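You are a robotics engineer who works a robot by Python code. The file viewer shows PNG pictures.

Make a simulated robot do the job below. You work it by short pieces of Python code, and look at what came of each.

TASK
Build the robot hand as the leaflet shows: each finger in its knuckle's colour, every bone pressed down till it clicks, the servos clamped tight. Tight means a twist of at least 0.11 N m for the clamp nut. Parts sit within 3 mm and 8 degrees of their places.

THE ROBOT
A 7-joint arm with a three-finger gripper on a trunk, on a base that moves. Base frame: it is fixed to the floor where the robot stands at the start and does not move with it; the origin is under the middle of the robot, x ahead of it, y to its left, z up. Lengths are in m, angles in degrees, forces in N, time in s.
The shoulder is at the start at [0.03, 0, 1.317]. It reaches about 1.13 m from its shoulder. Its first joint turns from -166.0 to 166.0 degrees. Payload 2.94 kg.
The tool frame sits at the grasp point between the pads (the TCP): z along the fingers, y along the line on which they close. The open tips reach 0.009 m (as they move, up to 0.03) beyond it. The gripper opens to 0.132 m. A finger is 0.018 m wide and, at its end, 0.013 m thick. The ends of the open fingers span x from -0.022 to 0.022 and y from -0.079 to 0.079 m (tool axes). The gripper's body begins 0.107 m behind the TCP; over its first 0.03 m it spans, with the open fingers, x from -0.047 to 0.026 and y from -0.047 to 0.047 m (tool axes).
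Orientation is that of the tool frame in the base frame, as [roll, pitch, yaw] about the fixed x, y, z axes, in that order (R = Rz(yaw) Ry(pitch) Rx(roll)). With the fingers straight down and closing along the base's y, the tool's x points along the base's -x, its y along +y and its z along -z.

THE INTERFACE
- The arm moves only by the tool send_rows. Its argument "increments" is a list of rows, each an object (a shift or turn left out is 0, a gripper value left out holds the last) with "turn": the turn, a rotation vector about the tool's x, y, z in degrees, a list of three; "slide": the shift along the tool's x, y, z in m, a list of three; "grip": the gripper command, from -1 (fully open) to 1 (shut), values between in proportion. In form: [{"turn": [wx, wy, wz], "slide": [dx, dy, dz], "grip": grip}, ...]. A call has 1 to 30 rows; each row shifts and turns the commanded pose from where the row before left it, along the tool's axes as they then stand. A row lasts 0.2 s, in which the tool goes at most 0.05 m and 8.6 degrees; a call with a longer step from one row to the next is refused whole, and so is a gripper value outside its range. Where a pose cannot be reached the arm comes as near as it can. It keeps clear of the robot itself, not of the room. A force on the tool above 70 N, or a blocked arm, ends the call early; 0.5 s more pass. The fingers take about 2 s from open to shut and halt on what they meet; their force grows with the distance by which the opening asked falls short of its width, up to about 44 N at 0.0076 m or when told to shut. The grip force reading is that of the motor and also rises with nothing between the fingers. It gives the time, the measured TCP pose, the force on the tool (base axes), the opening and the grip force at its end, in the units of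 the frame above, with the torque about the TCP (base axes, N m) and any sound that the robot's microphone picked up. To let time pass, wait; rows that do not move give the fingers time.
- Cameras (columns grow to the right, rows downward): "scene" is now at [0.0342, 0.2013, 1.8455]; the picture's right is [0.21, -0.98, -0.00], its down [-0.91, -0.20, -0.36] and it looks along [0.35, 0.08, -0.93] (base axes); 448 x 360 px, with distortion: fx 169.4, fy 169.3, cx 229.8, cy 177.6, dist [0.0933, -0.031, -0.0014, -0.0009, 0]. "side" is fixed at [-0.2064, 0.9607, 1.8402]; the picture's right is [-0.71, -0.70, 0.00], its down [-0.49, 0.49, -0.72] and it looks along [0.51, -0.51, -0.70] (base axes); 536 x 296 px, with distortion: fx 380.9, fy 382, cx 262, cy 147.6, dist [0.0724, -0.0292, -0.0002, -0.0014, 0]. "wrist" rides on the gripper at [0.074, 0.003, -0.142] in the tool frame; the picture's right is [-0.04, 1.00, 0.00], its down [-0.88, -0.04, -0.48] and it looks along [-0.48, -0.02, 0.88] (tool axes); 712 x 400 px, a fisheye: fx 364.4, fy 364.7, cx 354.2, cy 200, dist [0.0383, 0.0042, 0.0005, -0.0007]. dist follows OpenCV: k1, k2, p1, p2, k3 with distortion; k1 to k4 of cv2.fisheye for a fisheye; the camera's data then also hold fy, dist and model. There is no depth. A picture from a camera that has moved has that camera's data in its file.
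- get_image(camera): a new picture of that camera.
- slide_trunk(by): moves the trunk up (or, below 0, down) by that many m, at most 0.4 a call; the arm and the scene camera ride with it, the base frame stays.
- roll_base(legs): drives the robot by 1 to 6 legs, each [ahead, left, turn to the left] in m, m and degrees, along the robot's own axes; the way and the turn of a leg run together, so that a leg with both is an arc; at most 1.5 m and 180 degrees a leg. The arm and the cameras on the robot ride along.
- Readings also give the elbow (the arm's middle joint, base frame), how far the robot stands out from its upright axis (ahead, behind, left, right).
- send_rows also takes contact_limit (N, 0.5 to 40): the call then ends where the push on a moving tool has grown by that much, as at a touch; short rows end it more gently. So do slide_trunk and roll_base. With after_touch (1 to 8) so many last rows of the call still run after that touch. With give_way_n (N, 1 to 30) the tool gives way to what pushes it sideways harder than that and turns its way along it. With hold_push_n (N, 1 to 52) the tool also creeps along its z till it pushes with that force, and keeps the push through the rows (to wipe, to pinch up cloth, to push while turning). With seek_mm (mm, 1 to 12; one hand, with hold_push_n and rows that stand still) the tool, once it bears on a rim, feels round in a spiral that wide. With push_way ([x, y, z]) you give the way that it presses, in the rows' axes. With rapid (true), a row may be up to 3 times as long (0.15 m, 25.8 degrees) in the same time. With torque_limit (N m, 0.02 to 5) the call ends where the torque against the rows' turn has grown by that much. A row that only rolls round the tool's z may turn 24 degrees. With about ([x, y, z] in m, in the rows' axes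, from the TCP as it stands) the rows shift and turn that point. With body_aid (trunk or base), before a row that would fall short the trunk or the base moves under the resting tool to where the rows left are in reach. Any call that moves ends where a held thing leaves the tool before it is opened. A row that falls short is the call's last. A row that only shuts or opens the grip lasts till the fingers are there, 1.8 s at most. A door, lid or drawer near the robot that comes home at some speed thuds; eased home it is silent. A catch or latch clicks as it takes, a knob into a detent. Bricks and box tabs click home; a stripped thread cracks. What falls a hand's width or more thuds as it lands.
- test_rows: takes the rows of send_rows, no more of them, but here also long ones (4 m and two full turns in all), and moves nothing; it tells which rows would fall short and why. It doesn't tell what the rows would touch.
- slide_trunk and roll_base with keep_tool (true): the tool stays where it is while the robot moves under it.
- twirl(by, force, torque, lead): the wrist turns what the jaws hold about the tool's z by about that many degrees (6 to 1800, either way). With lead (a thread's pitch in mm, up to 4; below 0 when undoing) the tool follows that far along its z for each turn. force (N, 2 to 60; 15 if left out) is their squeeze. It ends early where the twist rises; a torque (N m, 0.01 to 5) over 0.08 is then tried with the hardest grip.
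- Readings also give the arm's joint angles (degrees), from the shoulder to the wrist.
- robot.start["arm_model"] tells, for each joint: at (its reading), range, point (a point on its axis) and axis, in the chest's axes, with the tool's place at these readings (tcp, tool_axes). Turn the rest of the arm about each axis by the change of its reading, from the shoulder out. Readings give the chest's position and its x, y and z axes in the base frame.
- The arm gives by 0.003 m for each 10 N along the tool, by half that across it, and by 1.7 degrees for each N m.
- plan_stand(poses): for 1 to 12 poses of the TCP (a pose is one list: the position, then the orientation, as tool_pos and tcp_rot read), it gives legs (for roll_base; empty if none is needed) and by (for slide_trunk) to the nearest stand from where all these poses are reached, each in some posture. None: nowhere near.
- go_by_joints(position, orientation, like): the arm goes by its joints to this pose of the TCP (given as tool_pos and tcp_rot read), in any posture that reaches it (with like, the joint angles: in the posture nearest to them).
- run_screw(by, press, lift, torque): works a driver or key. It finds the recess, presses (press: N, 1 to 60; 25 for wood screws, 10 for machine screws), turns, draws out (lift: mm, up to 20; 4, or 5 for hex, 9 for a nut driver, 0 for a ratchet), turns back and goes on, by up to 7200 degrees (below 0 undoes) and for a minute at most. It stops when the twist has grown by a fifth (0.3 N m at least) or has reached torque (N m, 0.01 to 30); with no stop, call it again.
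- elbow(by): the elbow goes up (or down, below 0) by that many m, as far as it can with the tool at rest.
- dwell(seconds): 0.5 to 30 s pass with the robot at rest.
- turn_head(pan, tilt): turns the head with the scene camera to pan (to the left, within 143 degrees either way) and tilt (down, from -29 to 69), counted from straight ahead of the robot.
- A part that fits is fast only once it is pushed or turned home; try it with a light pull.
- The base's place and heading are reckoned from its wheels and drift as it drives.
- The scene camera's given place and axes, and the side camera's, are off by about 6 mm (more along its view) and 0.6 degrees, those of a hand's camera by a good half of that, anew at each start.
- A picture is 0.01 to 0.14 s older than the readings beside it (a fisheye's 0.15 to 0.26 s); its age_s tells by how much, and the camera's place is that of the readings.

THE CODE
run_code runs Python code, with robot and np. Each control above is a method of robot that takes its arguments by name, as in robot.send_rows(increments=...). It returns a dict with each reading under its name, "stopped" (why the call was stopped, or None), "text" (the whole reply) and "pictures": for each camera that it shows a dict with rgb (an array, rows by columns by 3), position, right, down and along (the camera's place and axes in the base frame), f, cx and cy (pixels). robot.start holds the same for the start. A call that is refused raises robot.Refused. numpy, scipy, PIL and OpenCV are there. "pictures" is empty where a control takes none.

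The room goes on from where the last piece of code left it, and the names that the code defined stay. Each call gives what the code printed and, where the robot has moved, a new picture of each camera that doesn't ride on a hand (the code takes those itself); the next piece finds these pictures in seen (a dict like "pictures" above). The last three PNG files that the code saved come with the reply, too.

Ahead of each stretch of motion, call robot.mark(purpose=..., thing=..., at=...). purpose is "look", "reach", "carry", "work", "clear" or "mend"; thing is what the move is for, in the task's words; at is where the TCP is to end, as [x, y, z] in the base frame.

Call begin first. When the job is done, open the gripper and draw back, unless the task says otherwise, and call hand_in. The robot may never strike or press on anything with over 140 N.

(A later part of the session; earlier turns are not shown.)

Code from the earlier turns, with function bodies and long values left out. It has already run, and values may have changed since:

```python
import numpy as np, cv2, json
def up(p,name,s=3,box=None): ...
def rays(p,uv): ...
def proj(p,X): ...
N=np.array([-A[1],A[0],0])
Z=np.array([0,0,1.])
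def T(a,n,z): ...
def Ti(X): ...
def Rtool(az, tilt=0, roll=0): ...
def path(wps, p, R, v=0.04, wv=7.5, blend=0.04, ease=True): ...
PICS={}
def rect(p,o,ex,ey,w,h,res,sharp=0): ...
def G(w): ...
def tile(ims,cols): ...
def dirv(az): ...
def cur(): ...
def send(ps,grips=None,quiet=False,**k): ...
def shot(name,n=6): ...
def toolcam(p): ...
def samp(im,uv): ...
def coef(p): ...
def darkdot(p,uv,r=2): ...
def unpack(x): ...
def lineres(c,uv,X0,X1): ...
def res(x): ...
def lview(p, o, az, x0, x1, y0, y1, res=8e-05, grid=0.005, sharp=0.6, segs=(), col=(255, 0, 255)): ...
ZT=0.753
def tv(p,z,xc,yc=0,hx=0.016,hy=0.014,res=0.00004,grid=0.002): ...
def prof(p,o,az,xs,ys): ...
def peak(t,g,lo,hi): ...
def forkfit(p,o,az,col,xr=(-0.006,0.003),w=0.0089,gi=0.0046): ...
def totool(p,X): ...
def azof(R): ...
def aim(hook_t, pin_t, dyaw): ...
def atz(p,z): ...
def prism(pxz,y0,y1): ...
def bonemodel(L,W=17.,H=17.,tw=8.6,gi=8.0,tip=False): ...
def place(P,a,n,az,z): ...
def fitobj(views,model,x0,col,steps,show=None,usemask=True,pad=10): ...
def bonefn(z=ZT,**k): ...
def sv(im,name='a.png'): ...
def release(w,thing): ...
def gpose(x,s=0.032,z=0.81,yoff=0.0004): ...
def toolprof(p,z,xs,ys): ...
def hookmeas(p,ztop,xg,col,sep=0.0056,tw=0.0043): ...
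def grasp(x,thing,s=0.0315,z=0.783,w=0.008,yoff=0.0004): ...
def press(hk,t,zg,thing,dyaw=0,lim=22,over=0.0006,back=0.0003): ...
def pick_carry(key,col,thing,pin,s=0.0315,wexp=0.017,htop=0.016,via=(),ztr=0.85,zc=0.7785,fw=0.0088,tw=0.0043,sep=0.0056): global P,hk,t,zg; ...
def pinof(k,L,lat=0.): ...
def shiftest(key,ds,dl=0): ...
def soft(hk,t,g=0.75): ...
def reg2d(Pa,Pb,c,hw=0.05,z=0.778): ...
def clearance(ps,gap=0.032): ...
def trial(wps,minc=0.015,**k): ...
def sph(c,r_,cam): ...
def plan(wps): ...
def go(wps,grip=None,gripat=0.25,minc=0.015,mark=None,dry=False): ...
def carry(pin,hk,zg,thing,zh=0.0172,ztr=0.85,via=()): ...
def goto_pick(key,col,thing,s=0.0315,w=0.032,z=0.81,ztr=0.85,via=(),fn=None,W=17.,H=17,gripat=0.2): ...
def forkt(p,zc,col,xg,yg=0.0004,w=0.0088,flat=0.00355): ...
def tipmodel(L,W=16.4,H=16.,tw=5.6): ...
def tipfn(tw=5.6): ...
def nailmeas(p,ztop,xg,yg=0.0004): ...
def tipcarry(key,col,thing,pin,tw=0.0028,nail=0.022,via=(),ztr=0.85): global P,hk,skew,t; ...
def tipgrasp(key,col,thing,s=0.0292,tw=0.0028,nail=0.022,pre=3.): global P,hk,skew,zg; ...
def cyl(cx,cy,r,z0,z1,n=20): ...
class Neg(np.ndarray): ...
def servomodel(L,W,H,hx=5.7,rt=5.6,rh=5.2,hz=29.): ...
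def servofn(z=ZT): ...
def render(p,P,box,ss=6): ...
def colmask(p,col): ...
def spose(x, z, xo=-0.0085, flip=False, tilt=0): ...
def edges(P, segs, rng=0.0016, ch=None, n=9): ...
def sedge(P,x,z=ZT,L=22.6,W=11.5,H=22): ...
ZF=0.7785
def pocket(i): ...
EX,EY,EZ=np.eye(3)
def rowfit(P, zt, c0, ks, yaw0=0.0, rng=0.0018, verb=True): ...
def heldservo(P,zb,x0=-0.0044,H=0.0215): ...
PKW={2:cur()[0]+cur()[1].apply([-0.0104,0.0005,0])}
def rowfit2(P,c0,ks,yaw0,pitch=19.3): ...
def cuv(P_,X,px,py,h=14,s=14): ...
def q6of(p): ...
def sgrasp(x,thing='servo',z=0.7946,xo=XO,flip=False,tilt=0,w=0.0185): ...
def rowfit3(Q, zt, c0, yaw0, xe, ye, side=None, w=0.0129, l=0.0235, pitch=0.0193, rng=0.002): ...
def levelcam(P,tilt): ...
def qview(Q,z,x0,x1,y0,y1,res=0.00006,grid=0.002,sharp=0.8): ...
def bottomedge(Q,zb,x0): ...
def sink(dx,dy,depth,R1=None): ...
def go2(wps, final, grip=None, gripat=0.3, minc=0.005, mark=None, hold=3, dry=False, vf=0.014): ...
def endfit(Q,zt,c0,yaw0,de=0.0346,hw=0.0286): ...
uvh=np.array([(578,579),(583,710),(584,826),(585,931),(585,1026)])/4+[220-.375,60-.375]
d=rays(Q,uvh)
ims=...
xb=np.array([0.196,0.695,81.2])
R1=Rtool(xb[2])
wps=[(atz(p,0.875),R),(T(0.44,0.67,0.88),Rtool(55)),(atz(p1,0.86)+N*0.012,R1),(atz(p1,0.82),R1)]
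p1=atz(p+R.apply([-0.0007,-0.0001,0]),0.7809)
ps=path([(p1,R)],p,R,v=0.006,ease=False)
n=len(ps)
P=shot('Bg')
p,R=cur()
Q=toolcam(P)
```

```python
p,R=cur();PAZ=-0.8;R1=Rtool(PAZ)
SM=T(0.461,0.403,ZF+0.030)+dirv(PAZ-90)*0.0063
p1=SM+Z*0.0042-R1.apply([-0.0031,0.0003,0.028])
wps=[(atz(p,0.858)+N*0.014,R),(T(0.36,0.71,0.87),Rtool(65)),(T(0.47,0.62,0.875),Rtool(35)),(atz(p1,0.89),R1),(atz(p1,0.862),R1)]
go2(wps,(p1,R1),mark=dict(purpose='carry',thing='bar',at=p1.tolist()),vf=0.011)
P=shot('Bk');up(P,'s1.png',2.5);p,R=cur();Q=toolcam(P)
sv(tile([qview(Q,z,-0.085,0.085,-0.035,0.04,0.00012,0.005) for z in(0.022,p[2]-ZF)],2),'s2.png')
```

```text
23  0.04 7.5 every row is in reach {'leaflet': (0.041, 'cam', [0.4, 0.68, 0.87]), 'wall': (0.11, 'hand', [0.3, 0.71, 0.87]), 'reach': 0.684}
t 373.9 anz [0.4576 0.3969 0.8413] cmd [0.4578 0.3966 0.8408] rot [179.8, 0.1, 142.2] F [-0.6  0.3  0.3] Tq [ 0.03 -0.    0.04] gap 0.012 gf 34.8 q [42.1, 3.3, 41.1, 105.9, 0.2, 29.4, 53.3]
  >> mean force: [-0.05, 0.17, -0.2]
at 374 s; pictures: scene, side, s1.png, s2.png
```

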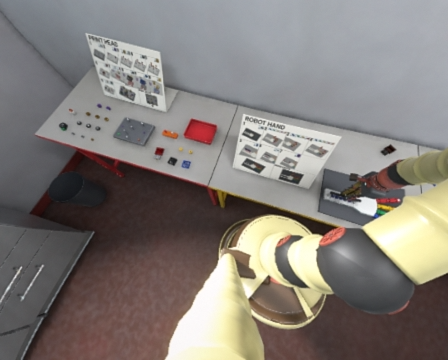

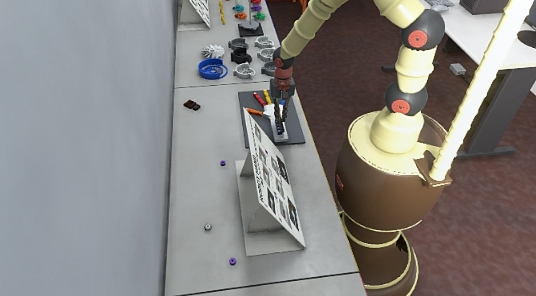

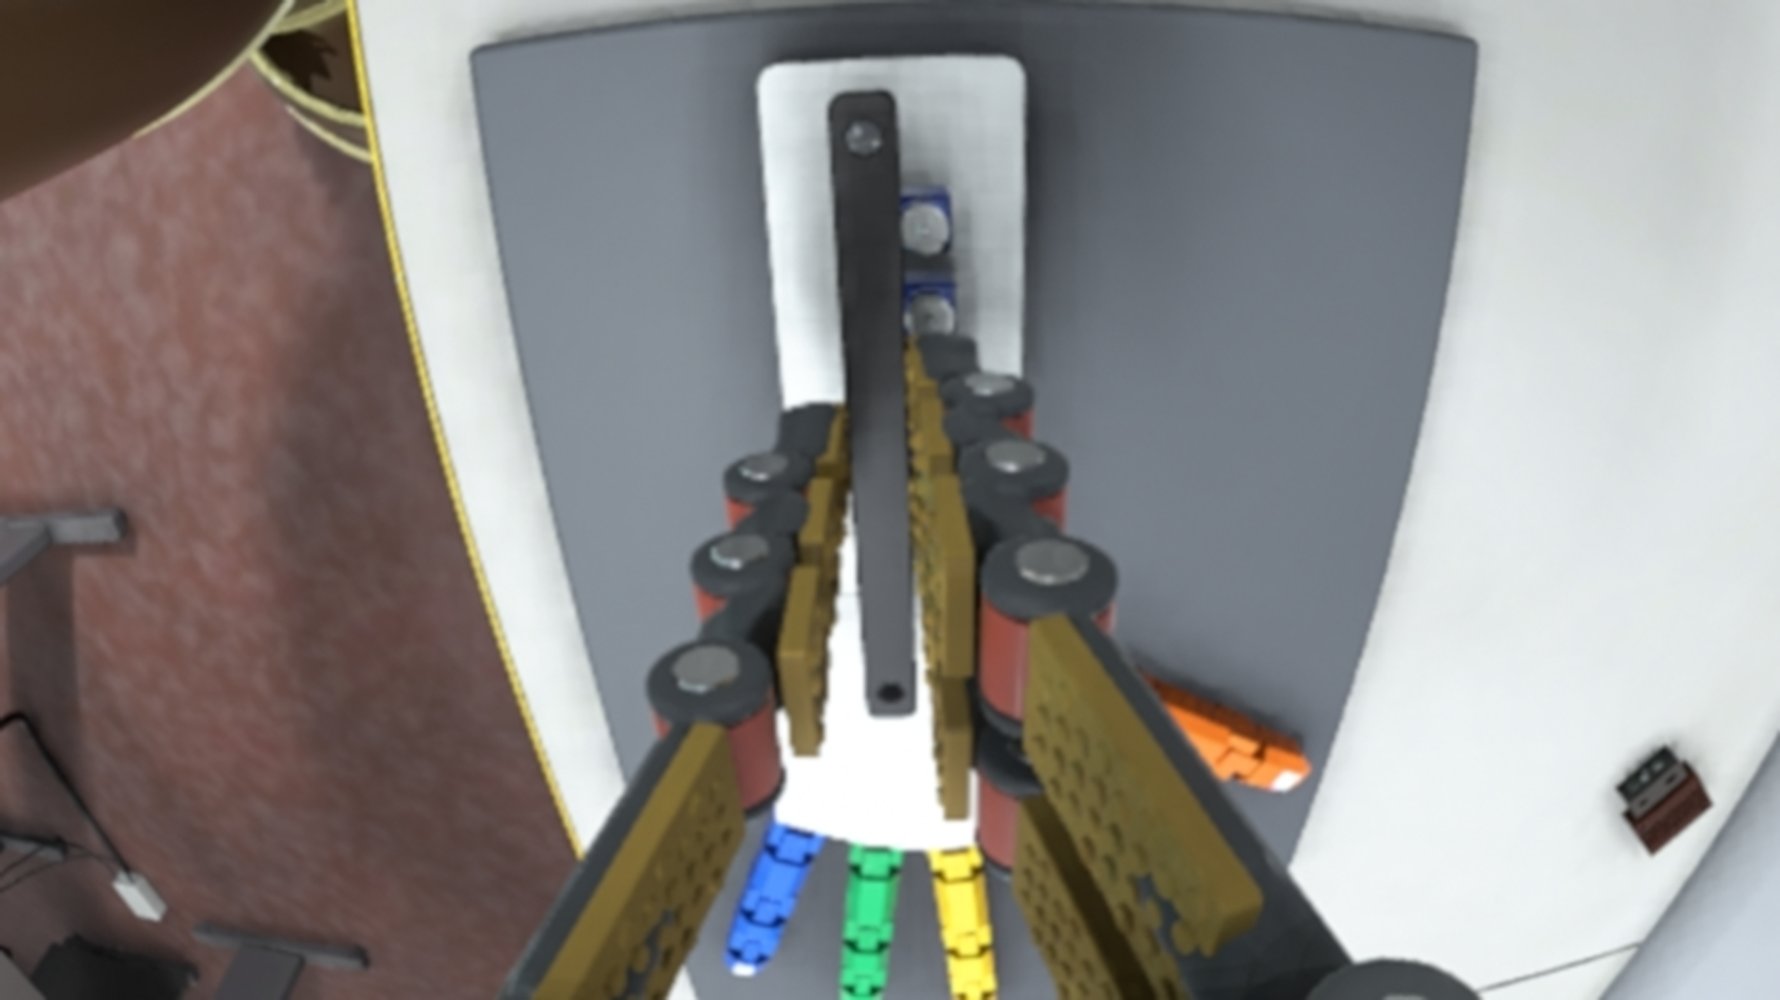

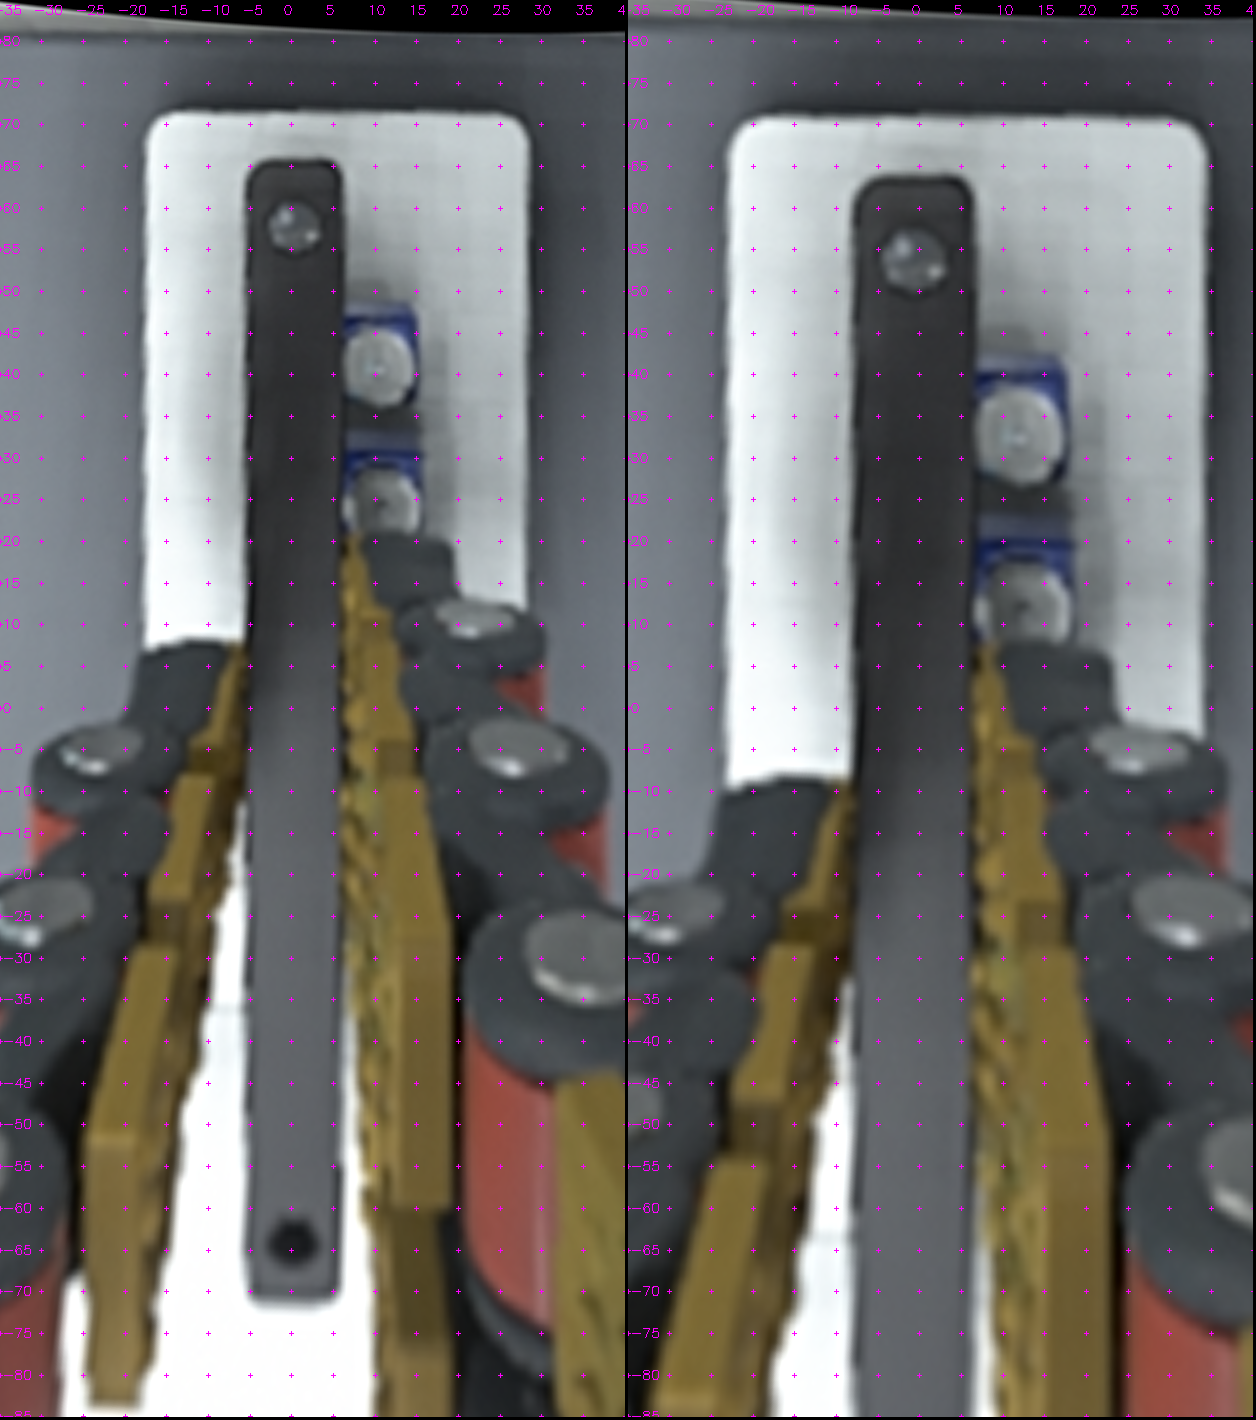

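```python
def armfit(Q,zt,c0,yaw0,sides=((1,0.005,0.066),(-1,0.0,0.066)),de=0.0735,hw=0.0286,ends=(-0.022,0.022),zw=0.05):
    # c = middle pocket; camera beyond the elbow end (+x)
    c=np.array(c0,float);yaw=np.radians(yaw0);C=Q['position']
    for it in range(4):
        u=np.array([np.cos(yaw),np.sin(yaw),0]);v=np.array([-np.sin(yaw),np.cos(yaw),0]);o=np.array([c[0],c[1],zt]);Aq=[];b=[]
        ys=np.linspace(ends[0],ends[1],21);m=o+u*de;e=edges(Q,[(m+v*ys[0],m+v*ys[-1],u,-1)],0.002,n=21)[0]
        for y_,d in zip(ys,e): Aq.append([1,0,-y_,-((m-C)@u)/(zt-C[2])]);b.append(d)
        for sg,x0,x1 in sides:
            xs_=np.linspace(x0,x1,31);m=o+sg*v*hw;e=edges(Q,[(m+u*x0,m+u*x1,v,-sg)],0.002,n=31)[0]
            for x_,d in zip(xs_,e): Aq.append([0,1,x_,-((m-C)@v)/(zt-C[2])]);b.append(d)
        Aq=np.array(Aq);b=np.array(b);s=np.linalg.solve(Aq.T@Aq+np.diag([1e-9,1e-9,1e-12,zw]),Aq.T@b);c+=(s[0]*u+s[1]*v)[:2];yaw+=s[2];zt+=s[3]
    u=np.array([np.cos(yaw),np.sin(yaw)]);v=np.array([-u[1],u[0]]);st=[c+sg*u*0.061-v*0.0063 for sg in(1,-1)]
    print('middle',(c*1e3).round(2),'yaw %.2f z %.1f rms %.2f'%(np.degrees(yaw),zt*1e3,1e3*np.std(b-Aq@s)),'studs',[(q*1e3).round(2).tolist() for q in st]);return c,np.degrees(yaw),zt,st
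def barfit(Q,z=0.022):
    out=[]
    for x0,x1,sgs in((0.050,0.062,(1,-1)),(-0.068,-0.058,(1,-1)),(0.012,0.045,(-1,))):
        e=[sg*0.006+0.0003+edges(Q,[(np.array([x0,sg*0.006+0.0003,z]),np.array([x1,sg*0.006+0.0003,z]),EY,sg)],0.0015)[0].mean() for sg in sgs];out.append((np.array(e)*1e3).round(2).tolist())
    e0=0.066+edges(Q,[(np.array([0.066,-0.002,z]),np.array([0.066,0.0026,z]),EX,1)],0.002)[0].mean();e1=-0.0715+edges(Q,[(np.array([-0.0715,-0.002,z]),np.array([-0.0715,0.0026,z]),EX,-1)],0.002)[0].mean()
    print('bar sides',out,'ends %.2f %.2f'%(e0*1e3,e1*1e3))
c,yw,zt,st=armfit(Q,p[2]-ZF,(-0.0028,0.0057),0);print(p[2]-ZF)
barfit(Q);barfit(toolcam(PICS['Bg']))
Q2=toolcam(PICS['S2k']);armfit(Q2,0.0441,(0.0062,0.0022),1.7,sides=((1,0.012,0.066),(-1,0.0,0.066)))
ims=[qview(Q,z,0.05,0.066,-0.008,0.008,0.00003,0.001) for z in(0.022,0.032)]+[qview(Q,0.022,-0.072,-0.056,-0.008,0.008,0.00003,0.001)]
sv(np.clip(tile(ims,3).astype(float)*1.6,0,255).astype(np.uint8),'s1.png')
```

```text
middle [-2.59  5.43] yaw 0.26 z 62.4 rms 0.12 studs [[58.44, -0.59], [-63.56, -1.15]]
0.062350000000000017
bar sides [[6.41, -5.63], [6.09, -5.63], [-5.57]] ends 65.93 -71.54
bar sides [[7.07, -5.72], [6.24, -5.69], [-5.65]] ends 66.05 -71.79
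middle [6.1  2.29] yaw 1.85 z 43.7 rms 0.10 studs [[67.27, -2.04], [-54.66, -5.98]]
at 374 s; pictures: s1.png
```

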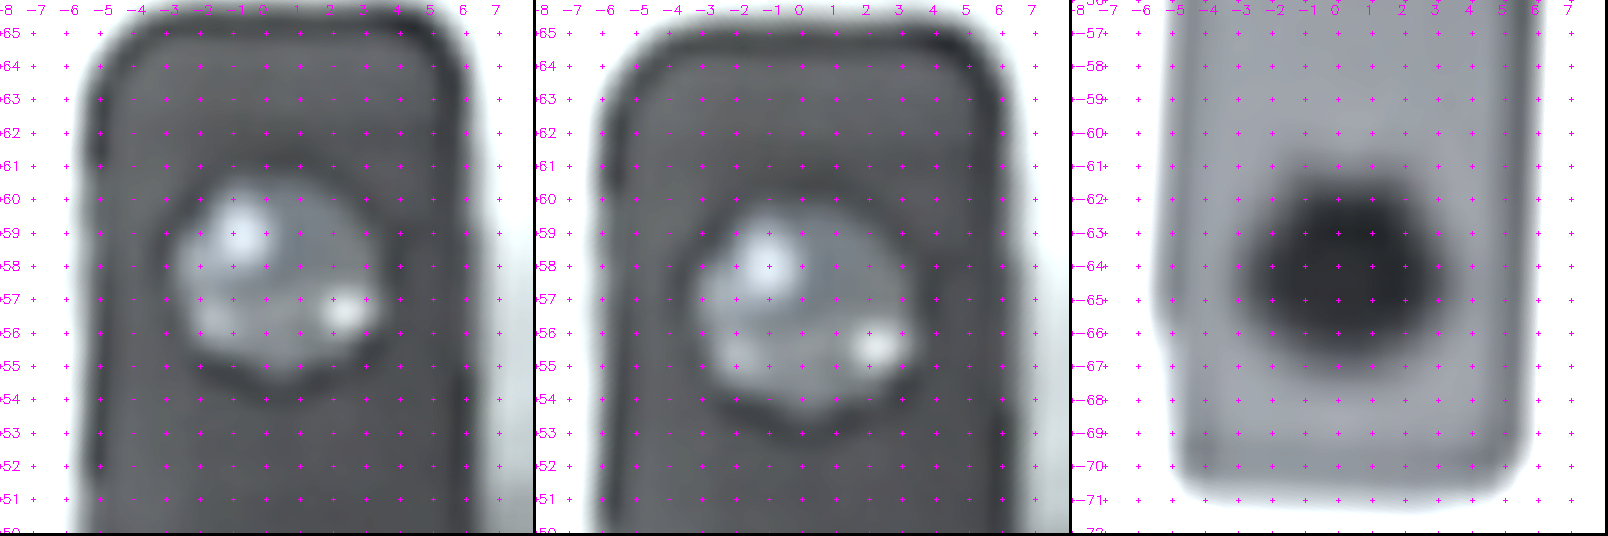

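```python
p,R=cur();R1=Rtool(azof(R)-0.15)
p1=p+R.apply([0.0003,-0.001,0.0025])
robot.mark(purpose='carry',thing='bar',at=atz(p1,0.8245).tolist())
send([(p1,R1)]*4)
P=shot('Bk2');p,R=cur();Q=toolcam(P)
c,yw,zt,st=armfit(Q,p[2]-ZF,(-0.003,0.0066),0);print(p[2]-ZF);barfit(Q)
sv(np.clip(qview(Q,0.029,0.05,0.066,-0.008,0.008,0.00003,0.001).astype(float)*1.6,0,255).astype(np.uint8),'s1.png')
```

```text
t 374.8 anz [0.4571 0.3969 0.8386] cmd [0.4574 0.3959 0.8384] rot [179.9, 0.0, 141.8] F [ 0.2 -0.2 -0.1] Tq [ 0.03 -0.02  0.03] gap 0.012 gf 34.3 q [42.1, 3.5, 41.2, 105.8, 0.2, 29.2, 53.8]
  >> mean force: [0.07, -0.09, -0.26]
middle [-3.27  6.49] yaw -0.33 z 59.8 rms 0.11 studs [[57.69, -0.17], [-64.31, 0.54]]
0.059911898377263184
bar sides [[6.43, -5.63], [6.08, -5.63], [-5.57]] ends 65.94 -71.62
at 375 s; pictures: scene, side, s1.png
```

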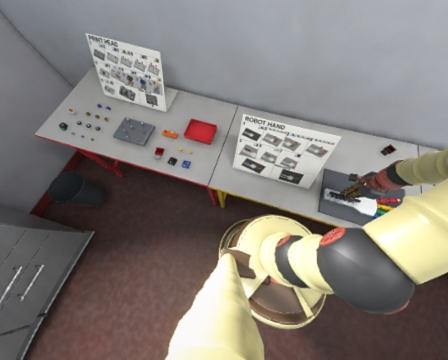

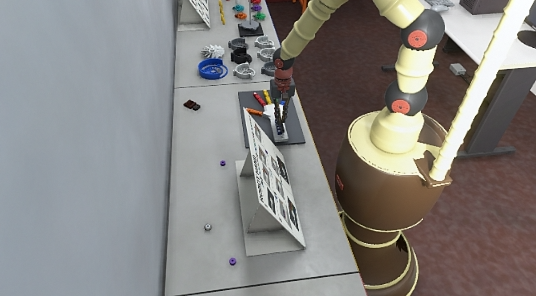

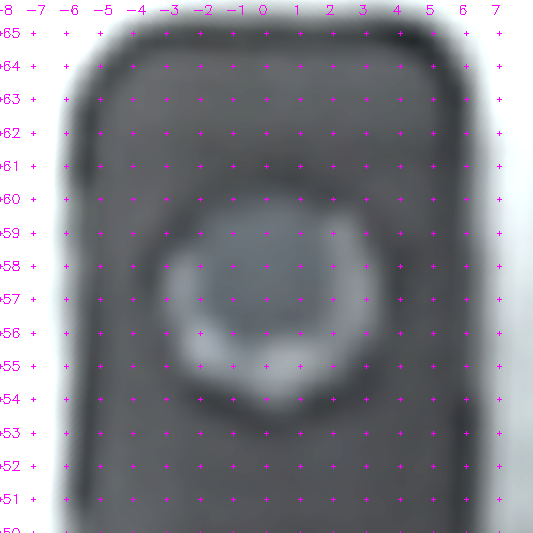

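```python
p,R=cur();p1=p+R.apply([-0.0001,-0.0001,0])
ps=[(atz(p1,z),R) for z in (0.8372,0.836,0.8348,0.833,0.8305,0.828,0.826,0.8248,0.8248,0.8248)]
r=send(ps,contact_limit=3.5)
P=shot('Bq');p,R=cur();Q=toolcam(P)
c,yw,zt,st=armfit(Q,p[2]-ZF,(-0.003,0.0066),0);print(p[2]-ZF);barfit(Q)
up(P,'s1.png',4,(220,0,520,340))
```

```text
t 377.0 anz [0.4572 0.3967 0.8242] cmd [0.4574 0.396  0.8246] rot [180.0, 0.0, 141.9] F [ 0.3  1.6 -0.8] Tq [0.01 0.04 0.1 ] gap 0.012 gf 34.1 q [42.2, 4.7, 42.1, 105.3, 0.3, 27.5, 53.5]
  >> mean force: [0.33, 0.35, -0.11]
middle [-3.19  7.14] yaw -0.18 z 46.0 rms 0.13 studs [[57.79, 0.66], [-64.21, 1.03]]
0.046150000000000024
bar sides [[6.45, -5.64], [6.06, -5.65], [-5.61]] ends 65.95 -72.21
at 377 s; pictures: scene, side, s1.png
```

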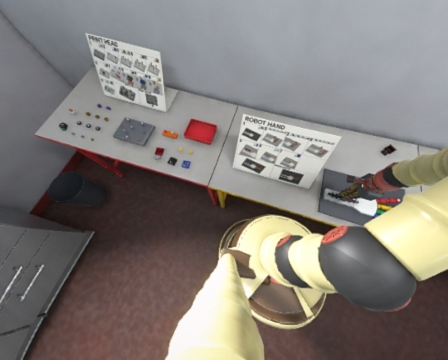

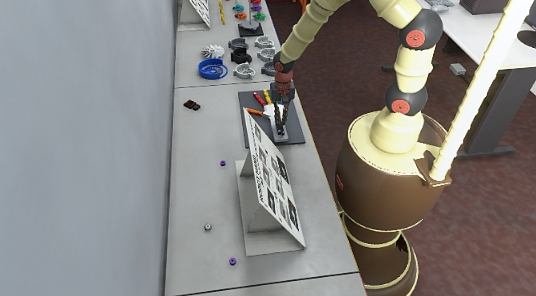

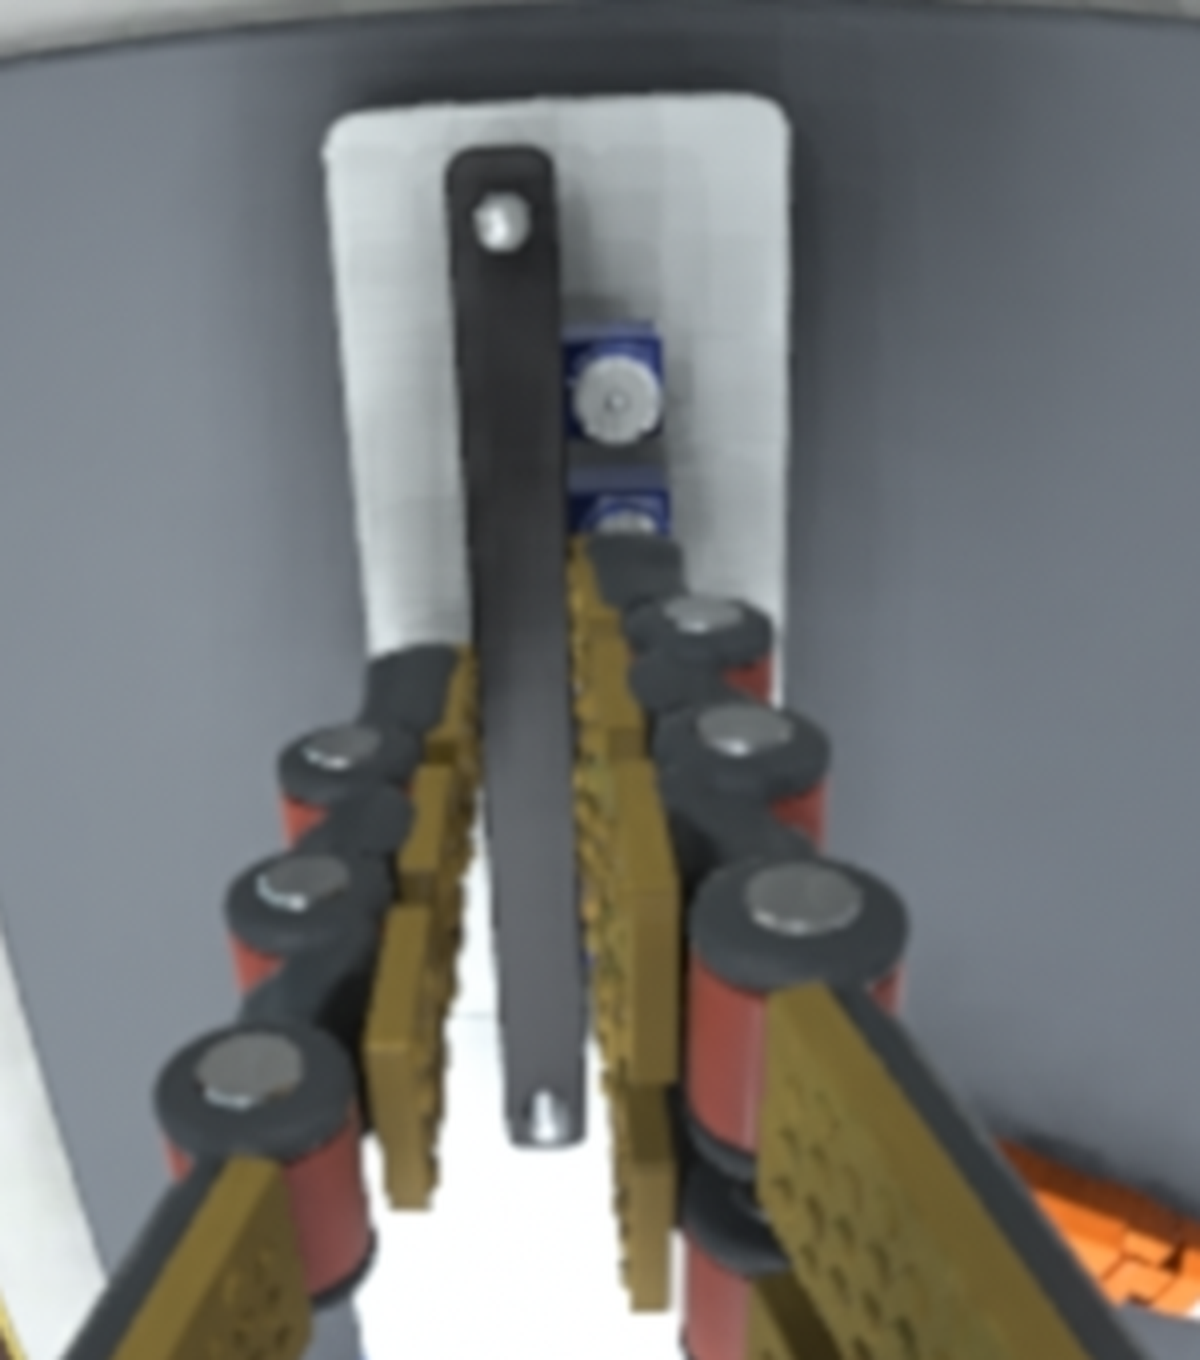

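```python
p,R=cur();robot.mark(purpose='clear',thing='bar',at=(p+Z*0.05).tolist())
r=send([(p,R)]*3,[G(0.03),None,None])
P=shot('Br');p,R=cur();Q=toolcam(P)
c,yw,zt,st=armfit(Q,p[2]-ZF,(-0.003,0.007),0,sides=((1,0.012,0.066),(-1,0.002,0.066)))
up(P,'s1.png',4,(220,0,520,340))
sv(qview(Q,zt-0.0168,-0.085,0.085,-0.025,0.03,0.00012,0.005),'s2.png')
barfit(Q,zt-0.0168)
```

```text
t 378.8 anz [0.4572 0.3963 0.8246] cmd [0.4573 0.3961 0.8246] rot [-179.9, -0.1, 141.9] F [ 0.8  0.6 -0.6] Tq [ 0.01 -0.   -0.02] gap 0.0297 gf 0.0 q [42.2, 4.8, 42.1, 105.3, 0.3, 27.7, 53.5]
  >> mean force: [0.37, 0.3, -0.12]
middle [-3.09  7.63] yaw -0.23 z 46.1 rms 0.11 studs [[57.89, 1.08], [-64.11, 1.58]]
bar sides [[6.32, -5.77], [6.71, -5.18], [-5.71]] ends 65.90 -72.12
at 379 s; pictures: scene, side, s1.png, s2.png
```

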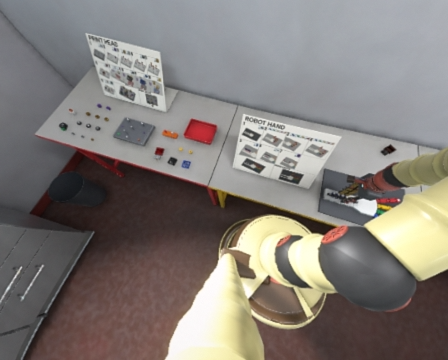

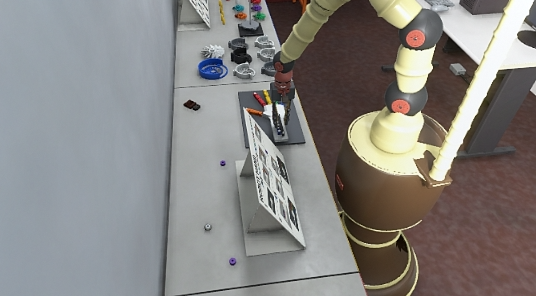

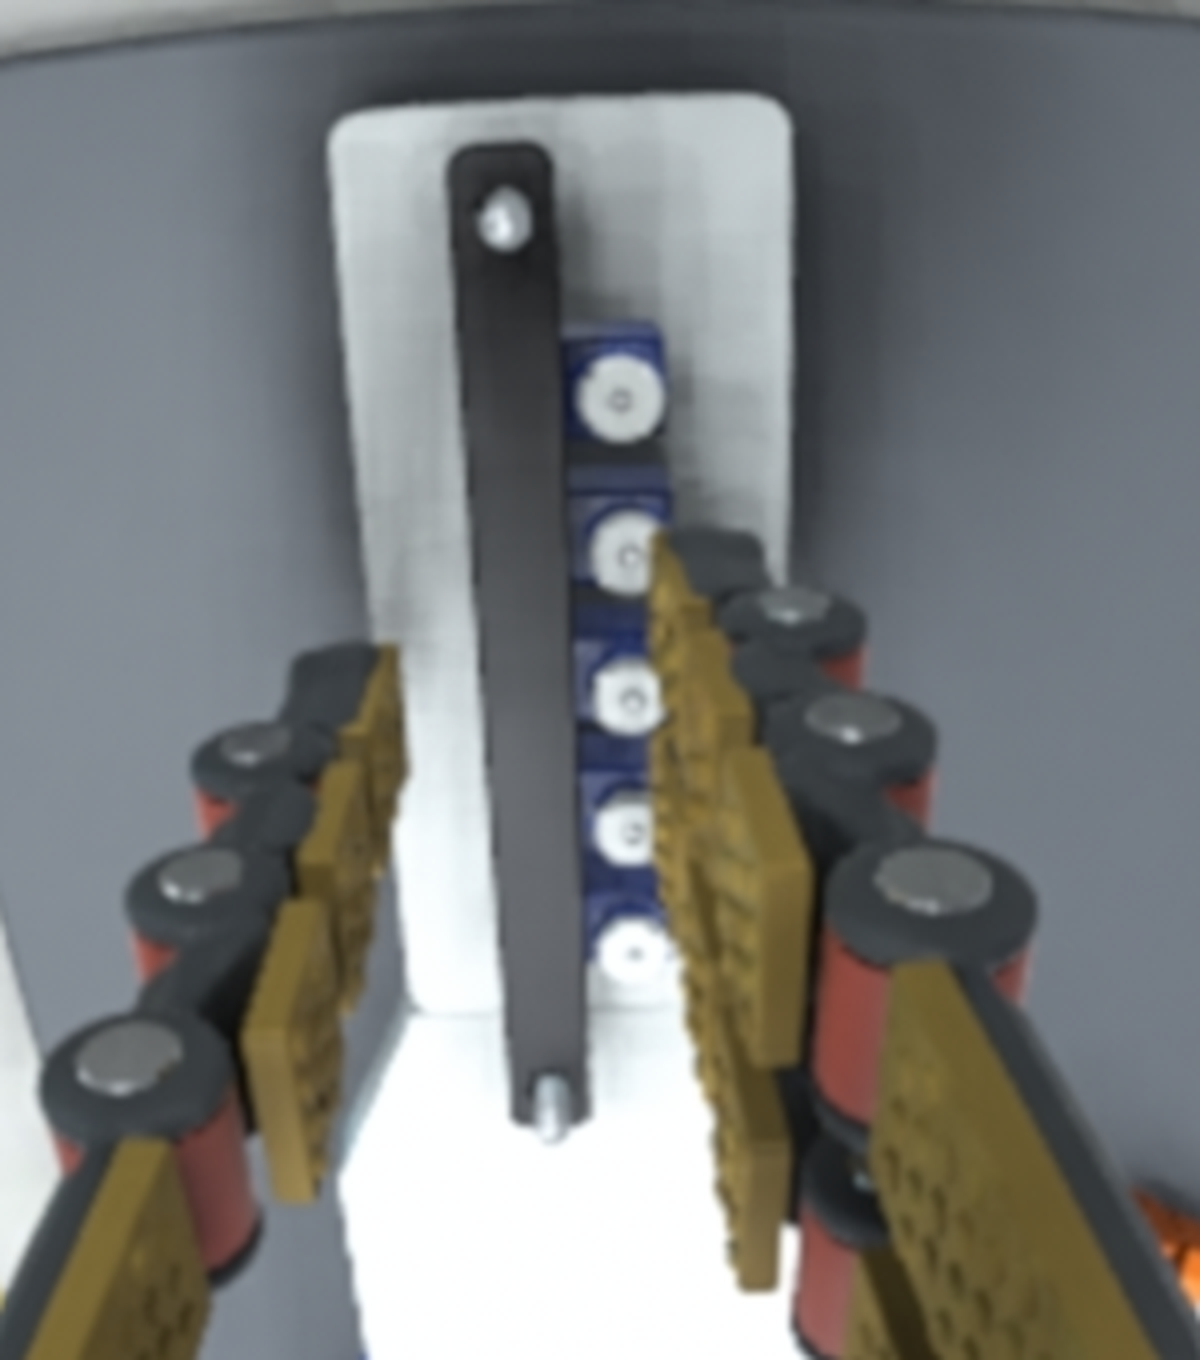

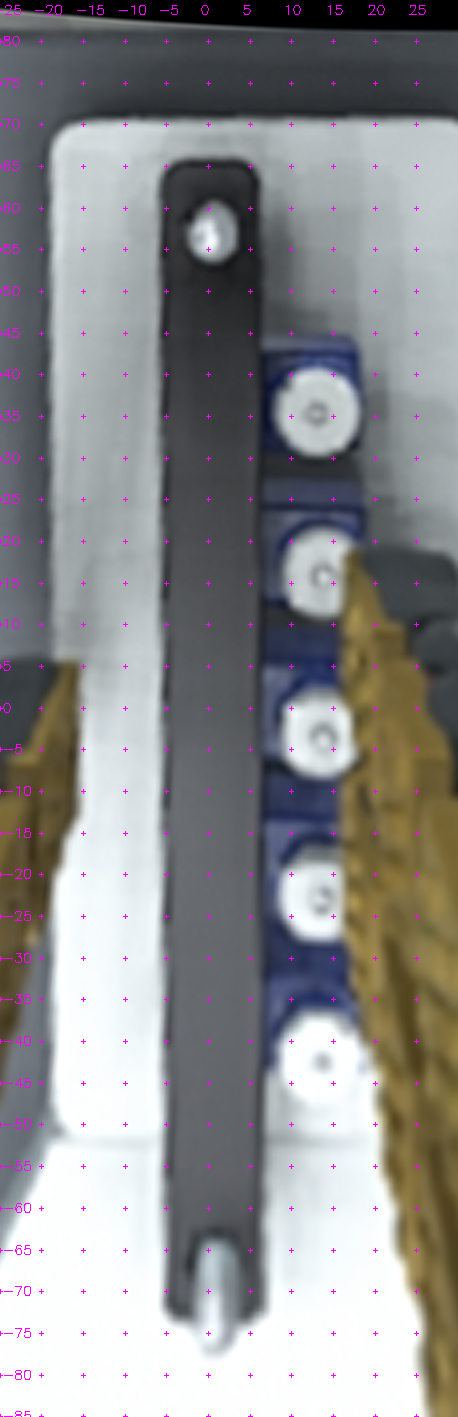

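```python
def vview(Q,x,y,zt,h0=-0.012,h1=0.04,hw=0.014,res=0.00008):
    # upright plane at tool x; labels: height above the forearm in mm
    im=rect(Q,np.array([x,y-hw,zt-h1]),np.array([0,1.,0]),np.array([0,0,1.]),2*hw,h1-h0,res,0.6).copy()
    for h in np.arange(np.ceil(h0/0.002)*0.002,h1,0.002):
        r=int((h1-h)/res);cv2.putText(im,'%d'%round(h*1e3),(2,r+4),0,0.4,(255,0,255),1)
        for yy in np.arange(-0.012,0.0121,0.004): cv2.drawMarker(im,(int((yy+hw)/res),r),(255,0,255),cv2.MARKER_CROSS,4,1)
    return im
ims=[]
for nm,zt_,mid,yaw in(('S2q',0.0321,(0.00633,0.0012),1.63),('S3q',0.0312,(-0.0503,0.0007),0.2),('Br',0.0461,(-0.0031,0.0076),-0.23)):
    u=np.array([np.cos(np.radians(yaw)),np.sin(np.radians(yaw))]);v=np.array([-u[1],u[0]]);s=np.array(mid)-u*0.061-v*0.0063
    ims.append(vview(toolcam(PICS[nm]),s[0],s[1],zt_))
u=np.array([np.cos(np.radians(1.24)),np.sin(np.radians(1.24))]);v=np.array([-u[1],u[0]]);s=np.array([0.00775,0.00056])-u*0.061+v*0.0063
ims.append(vview(toolcam(PICS['S5q']),s[0],s[1],0.0304))
sv(tile(ims,4),'s1.png')
P=shot('Br2',12);Q=toolcam(P)
sv(tile([qview(Q,0.0461-h,-0.082,-0.030,-0.012,0.022,0.00006,0.002) for h in(0.0168,0.0192)]+[qview(toolcam(PICS['Bq']),0.022,-0.082,-0.030,-0.012,0.022,0.00006,0.002)],3),'s2.png')
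```

```text
at 379 s; pictures: s1.png, s2.png
```

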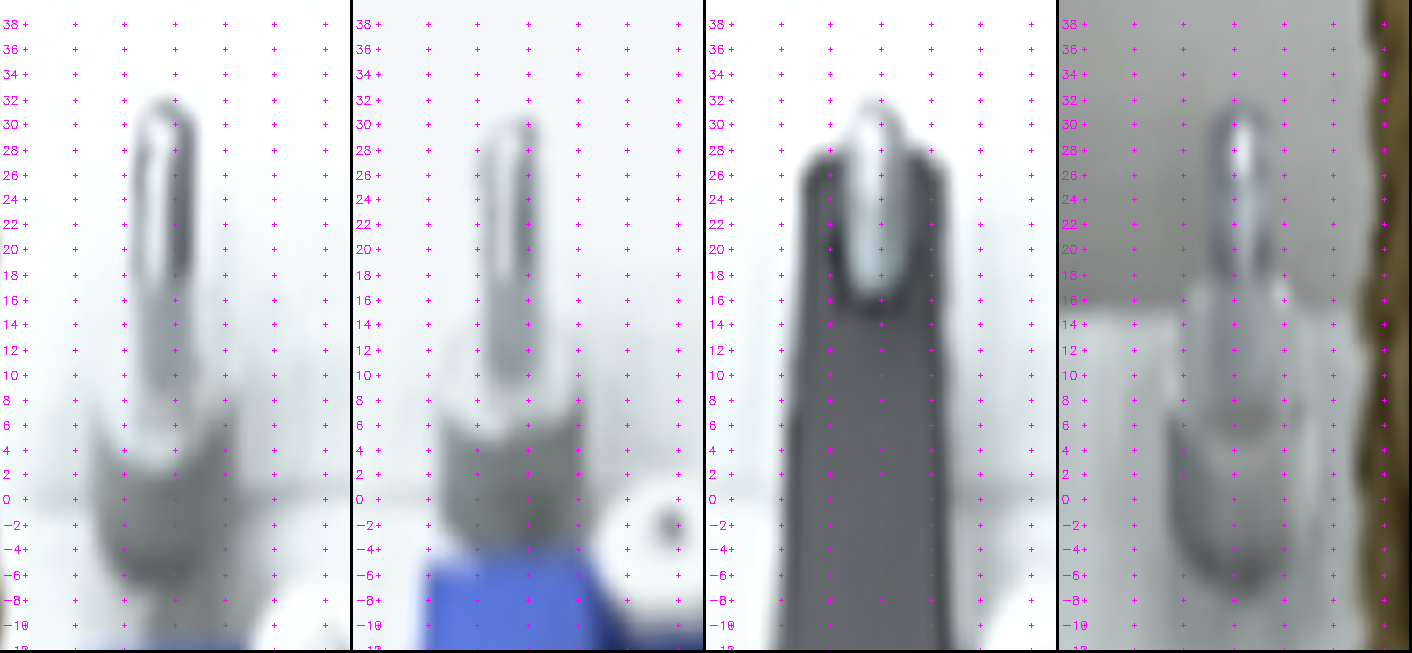

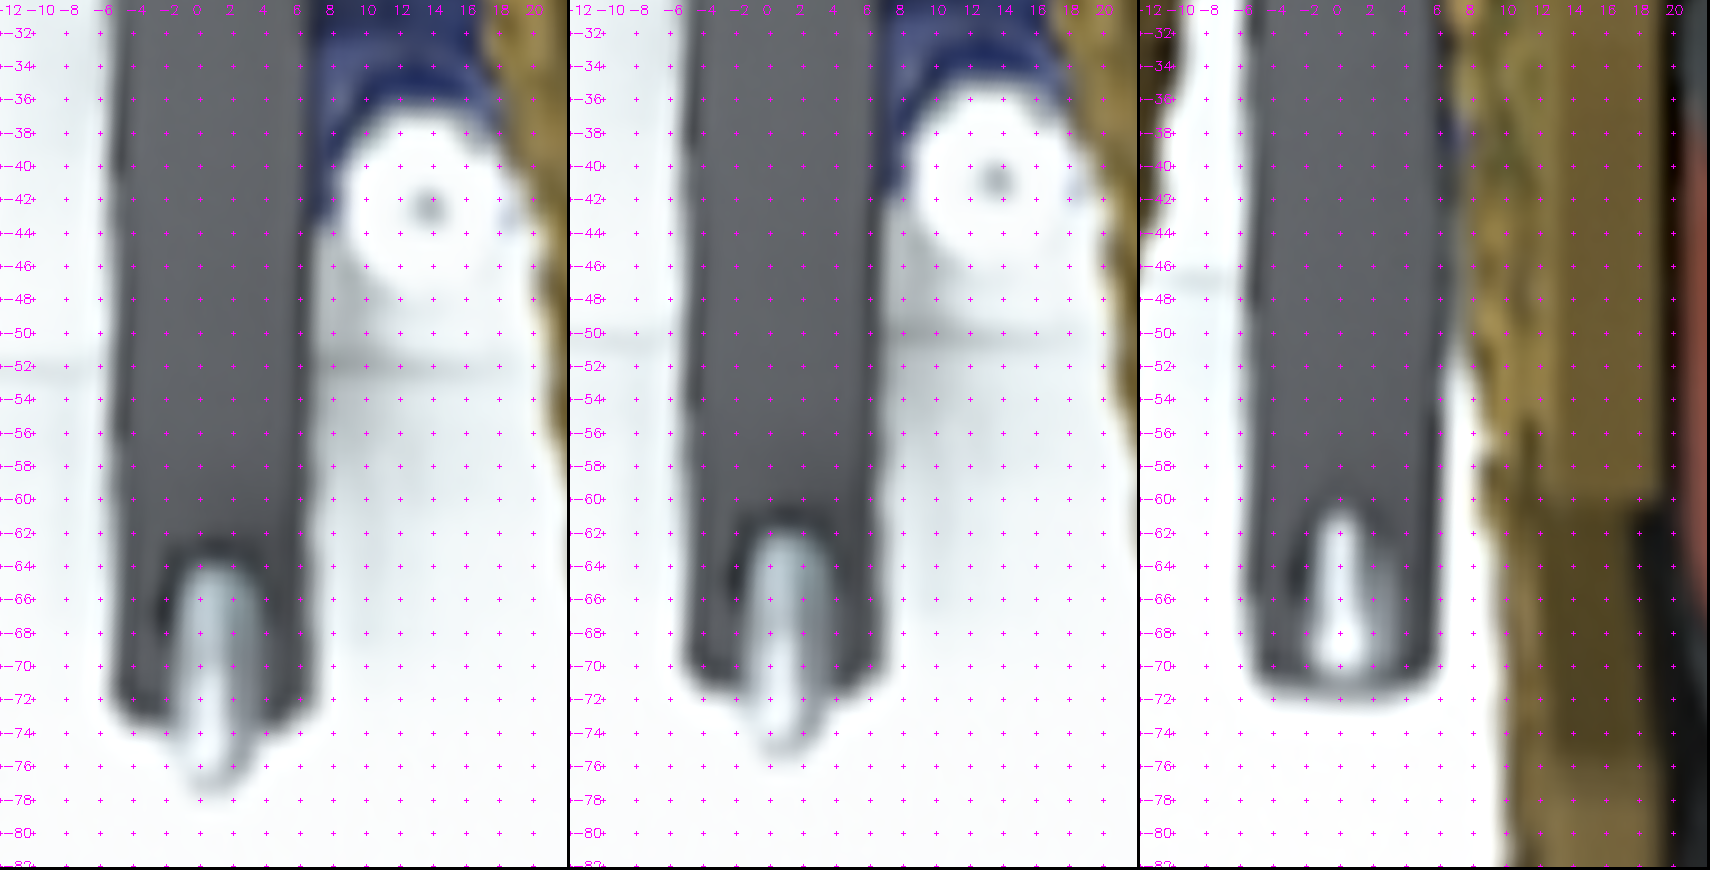

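```python
def blob(P,X,rin=0.0024,z=None,kind='dark',n=41,span=0.0045):
    # centre of a round spot in the level plane through X (camera P in the same frame)
    X=np.array(X,float)
    for it in range(4):
        g=np.linspace(-span,span,n);gx,gy=np.meshgrid(g,g,indexing='ij');pts=X+np.stack([gx,gy,0*gx],-1)
        v=samp(coef(P),proj(P,pts.reshape(-1,3)).reshape(n,n,2));r=np.hypot(gx,gy)
        v=v.mean(-1) if kind!='white' else v[...,:2].mean(-1)
        if kind=='dark': ring=np.median(v[(r>span*0.8)&(r<span)]);w=np.clip((ring-v)/(ring-v[r<span].min())-0.3,0,0.4)
        else: top_=np.median(v[(r>0.002)&(r<0.0038)]);low=np.percentile(v[r>0.0058],30);w=np.clip((v-low)/(top_-low)-0.35,0,0.3);w[r<0.003]=0.3
        w[r>span]=0;X=X+np.array([(w*gx).sum(),(w*gy).sum(),0])/w.sum()
    return X
HN=0.0095
for nm,g in(('S2h',(0.3017,0.651)),('Bh',(0.3025,0.652)),('Bg',(0.3025,0.652)),('S4h',(-0.118,0.646)),('S3g2',(-0.122,0.647)),('S3h',(-0.118,0.646))):
    P_=PICS[nm];X=blob(P_,T(*g,ZT+HN),span=0.006);X=blob(P_,X,span=0.005);R_=P_['tcp'][1];print(nm,Ti(X),'true',Ti(X+R_.apply([0.002,-0.0004,0])))
Q=toolcam(PICS['Br2']);zh=0.0461-0.0182
H0=[blob(Q,(x_,y_,zh),kind='dark',span=0.0026) for x_,y_ in((0.0357,0.0131),(0.0162,0.0137),(-0.003,0.0137),(-0.0223,0.0136),(-0.0416,0.0137))]
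print((np.array(H0)*1e3).round(2))
sv(tile([qview(Q,0.0461-0.0295,0.05,0.066,-0.008,0.008,0.00003,0.001),qview(Q,zh,0.028,0.044,0.005,0.021,0.00003,0.001),qview(Q,zh,0.008,0.024,0.005,0.021,0.00003,0.001)],3),'s1.png')
# palm height from two views
up(PICS['S5k'],'s2.png',2.5);up(PICS['S4k'],'s3.png',2.5)
```

```text
S2h [0.3019 0.6507 0.7625] true [0.3036 0.6496 0.7625]
Bh [0.3062 0.6509 0.7625] true [0.3063 0.6488 0.7625]
Bg [0.3046 0.6519 0.7625] true [0.3047 0.6499 0.7625]
S4h [-0.1174  0.6459  0.7625] true [-0.1182  0.6478  0.7623]
S3g2 [-0.1257  0.6469  0.7625] true [-0.1237  0.6475  0.7625]
S3h [-0.1214  0.6458  0.7625] true [-0.1195  0.6464  0.7625]
[[ 35.6   12.99  27.9 ]
 [ 17.68  19.32  27.9 ]
 [ -2.27  13.87  27.9 ]
 [-20.44  18.73  27.9 ]
 [-41.56  13.68  27.9 ]]
at 379 s; pictures: s1.png, s2.png, s3.png
```

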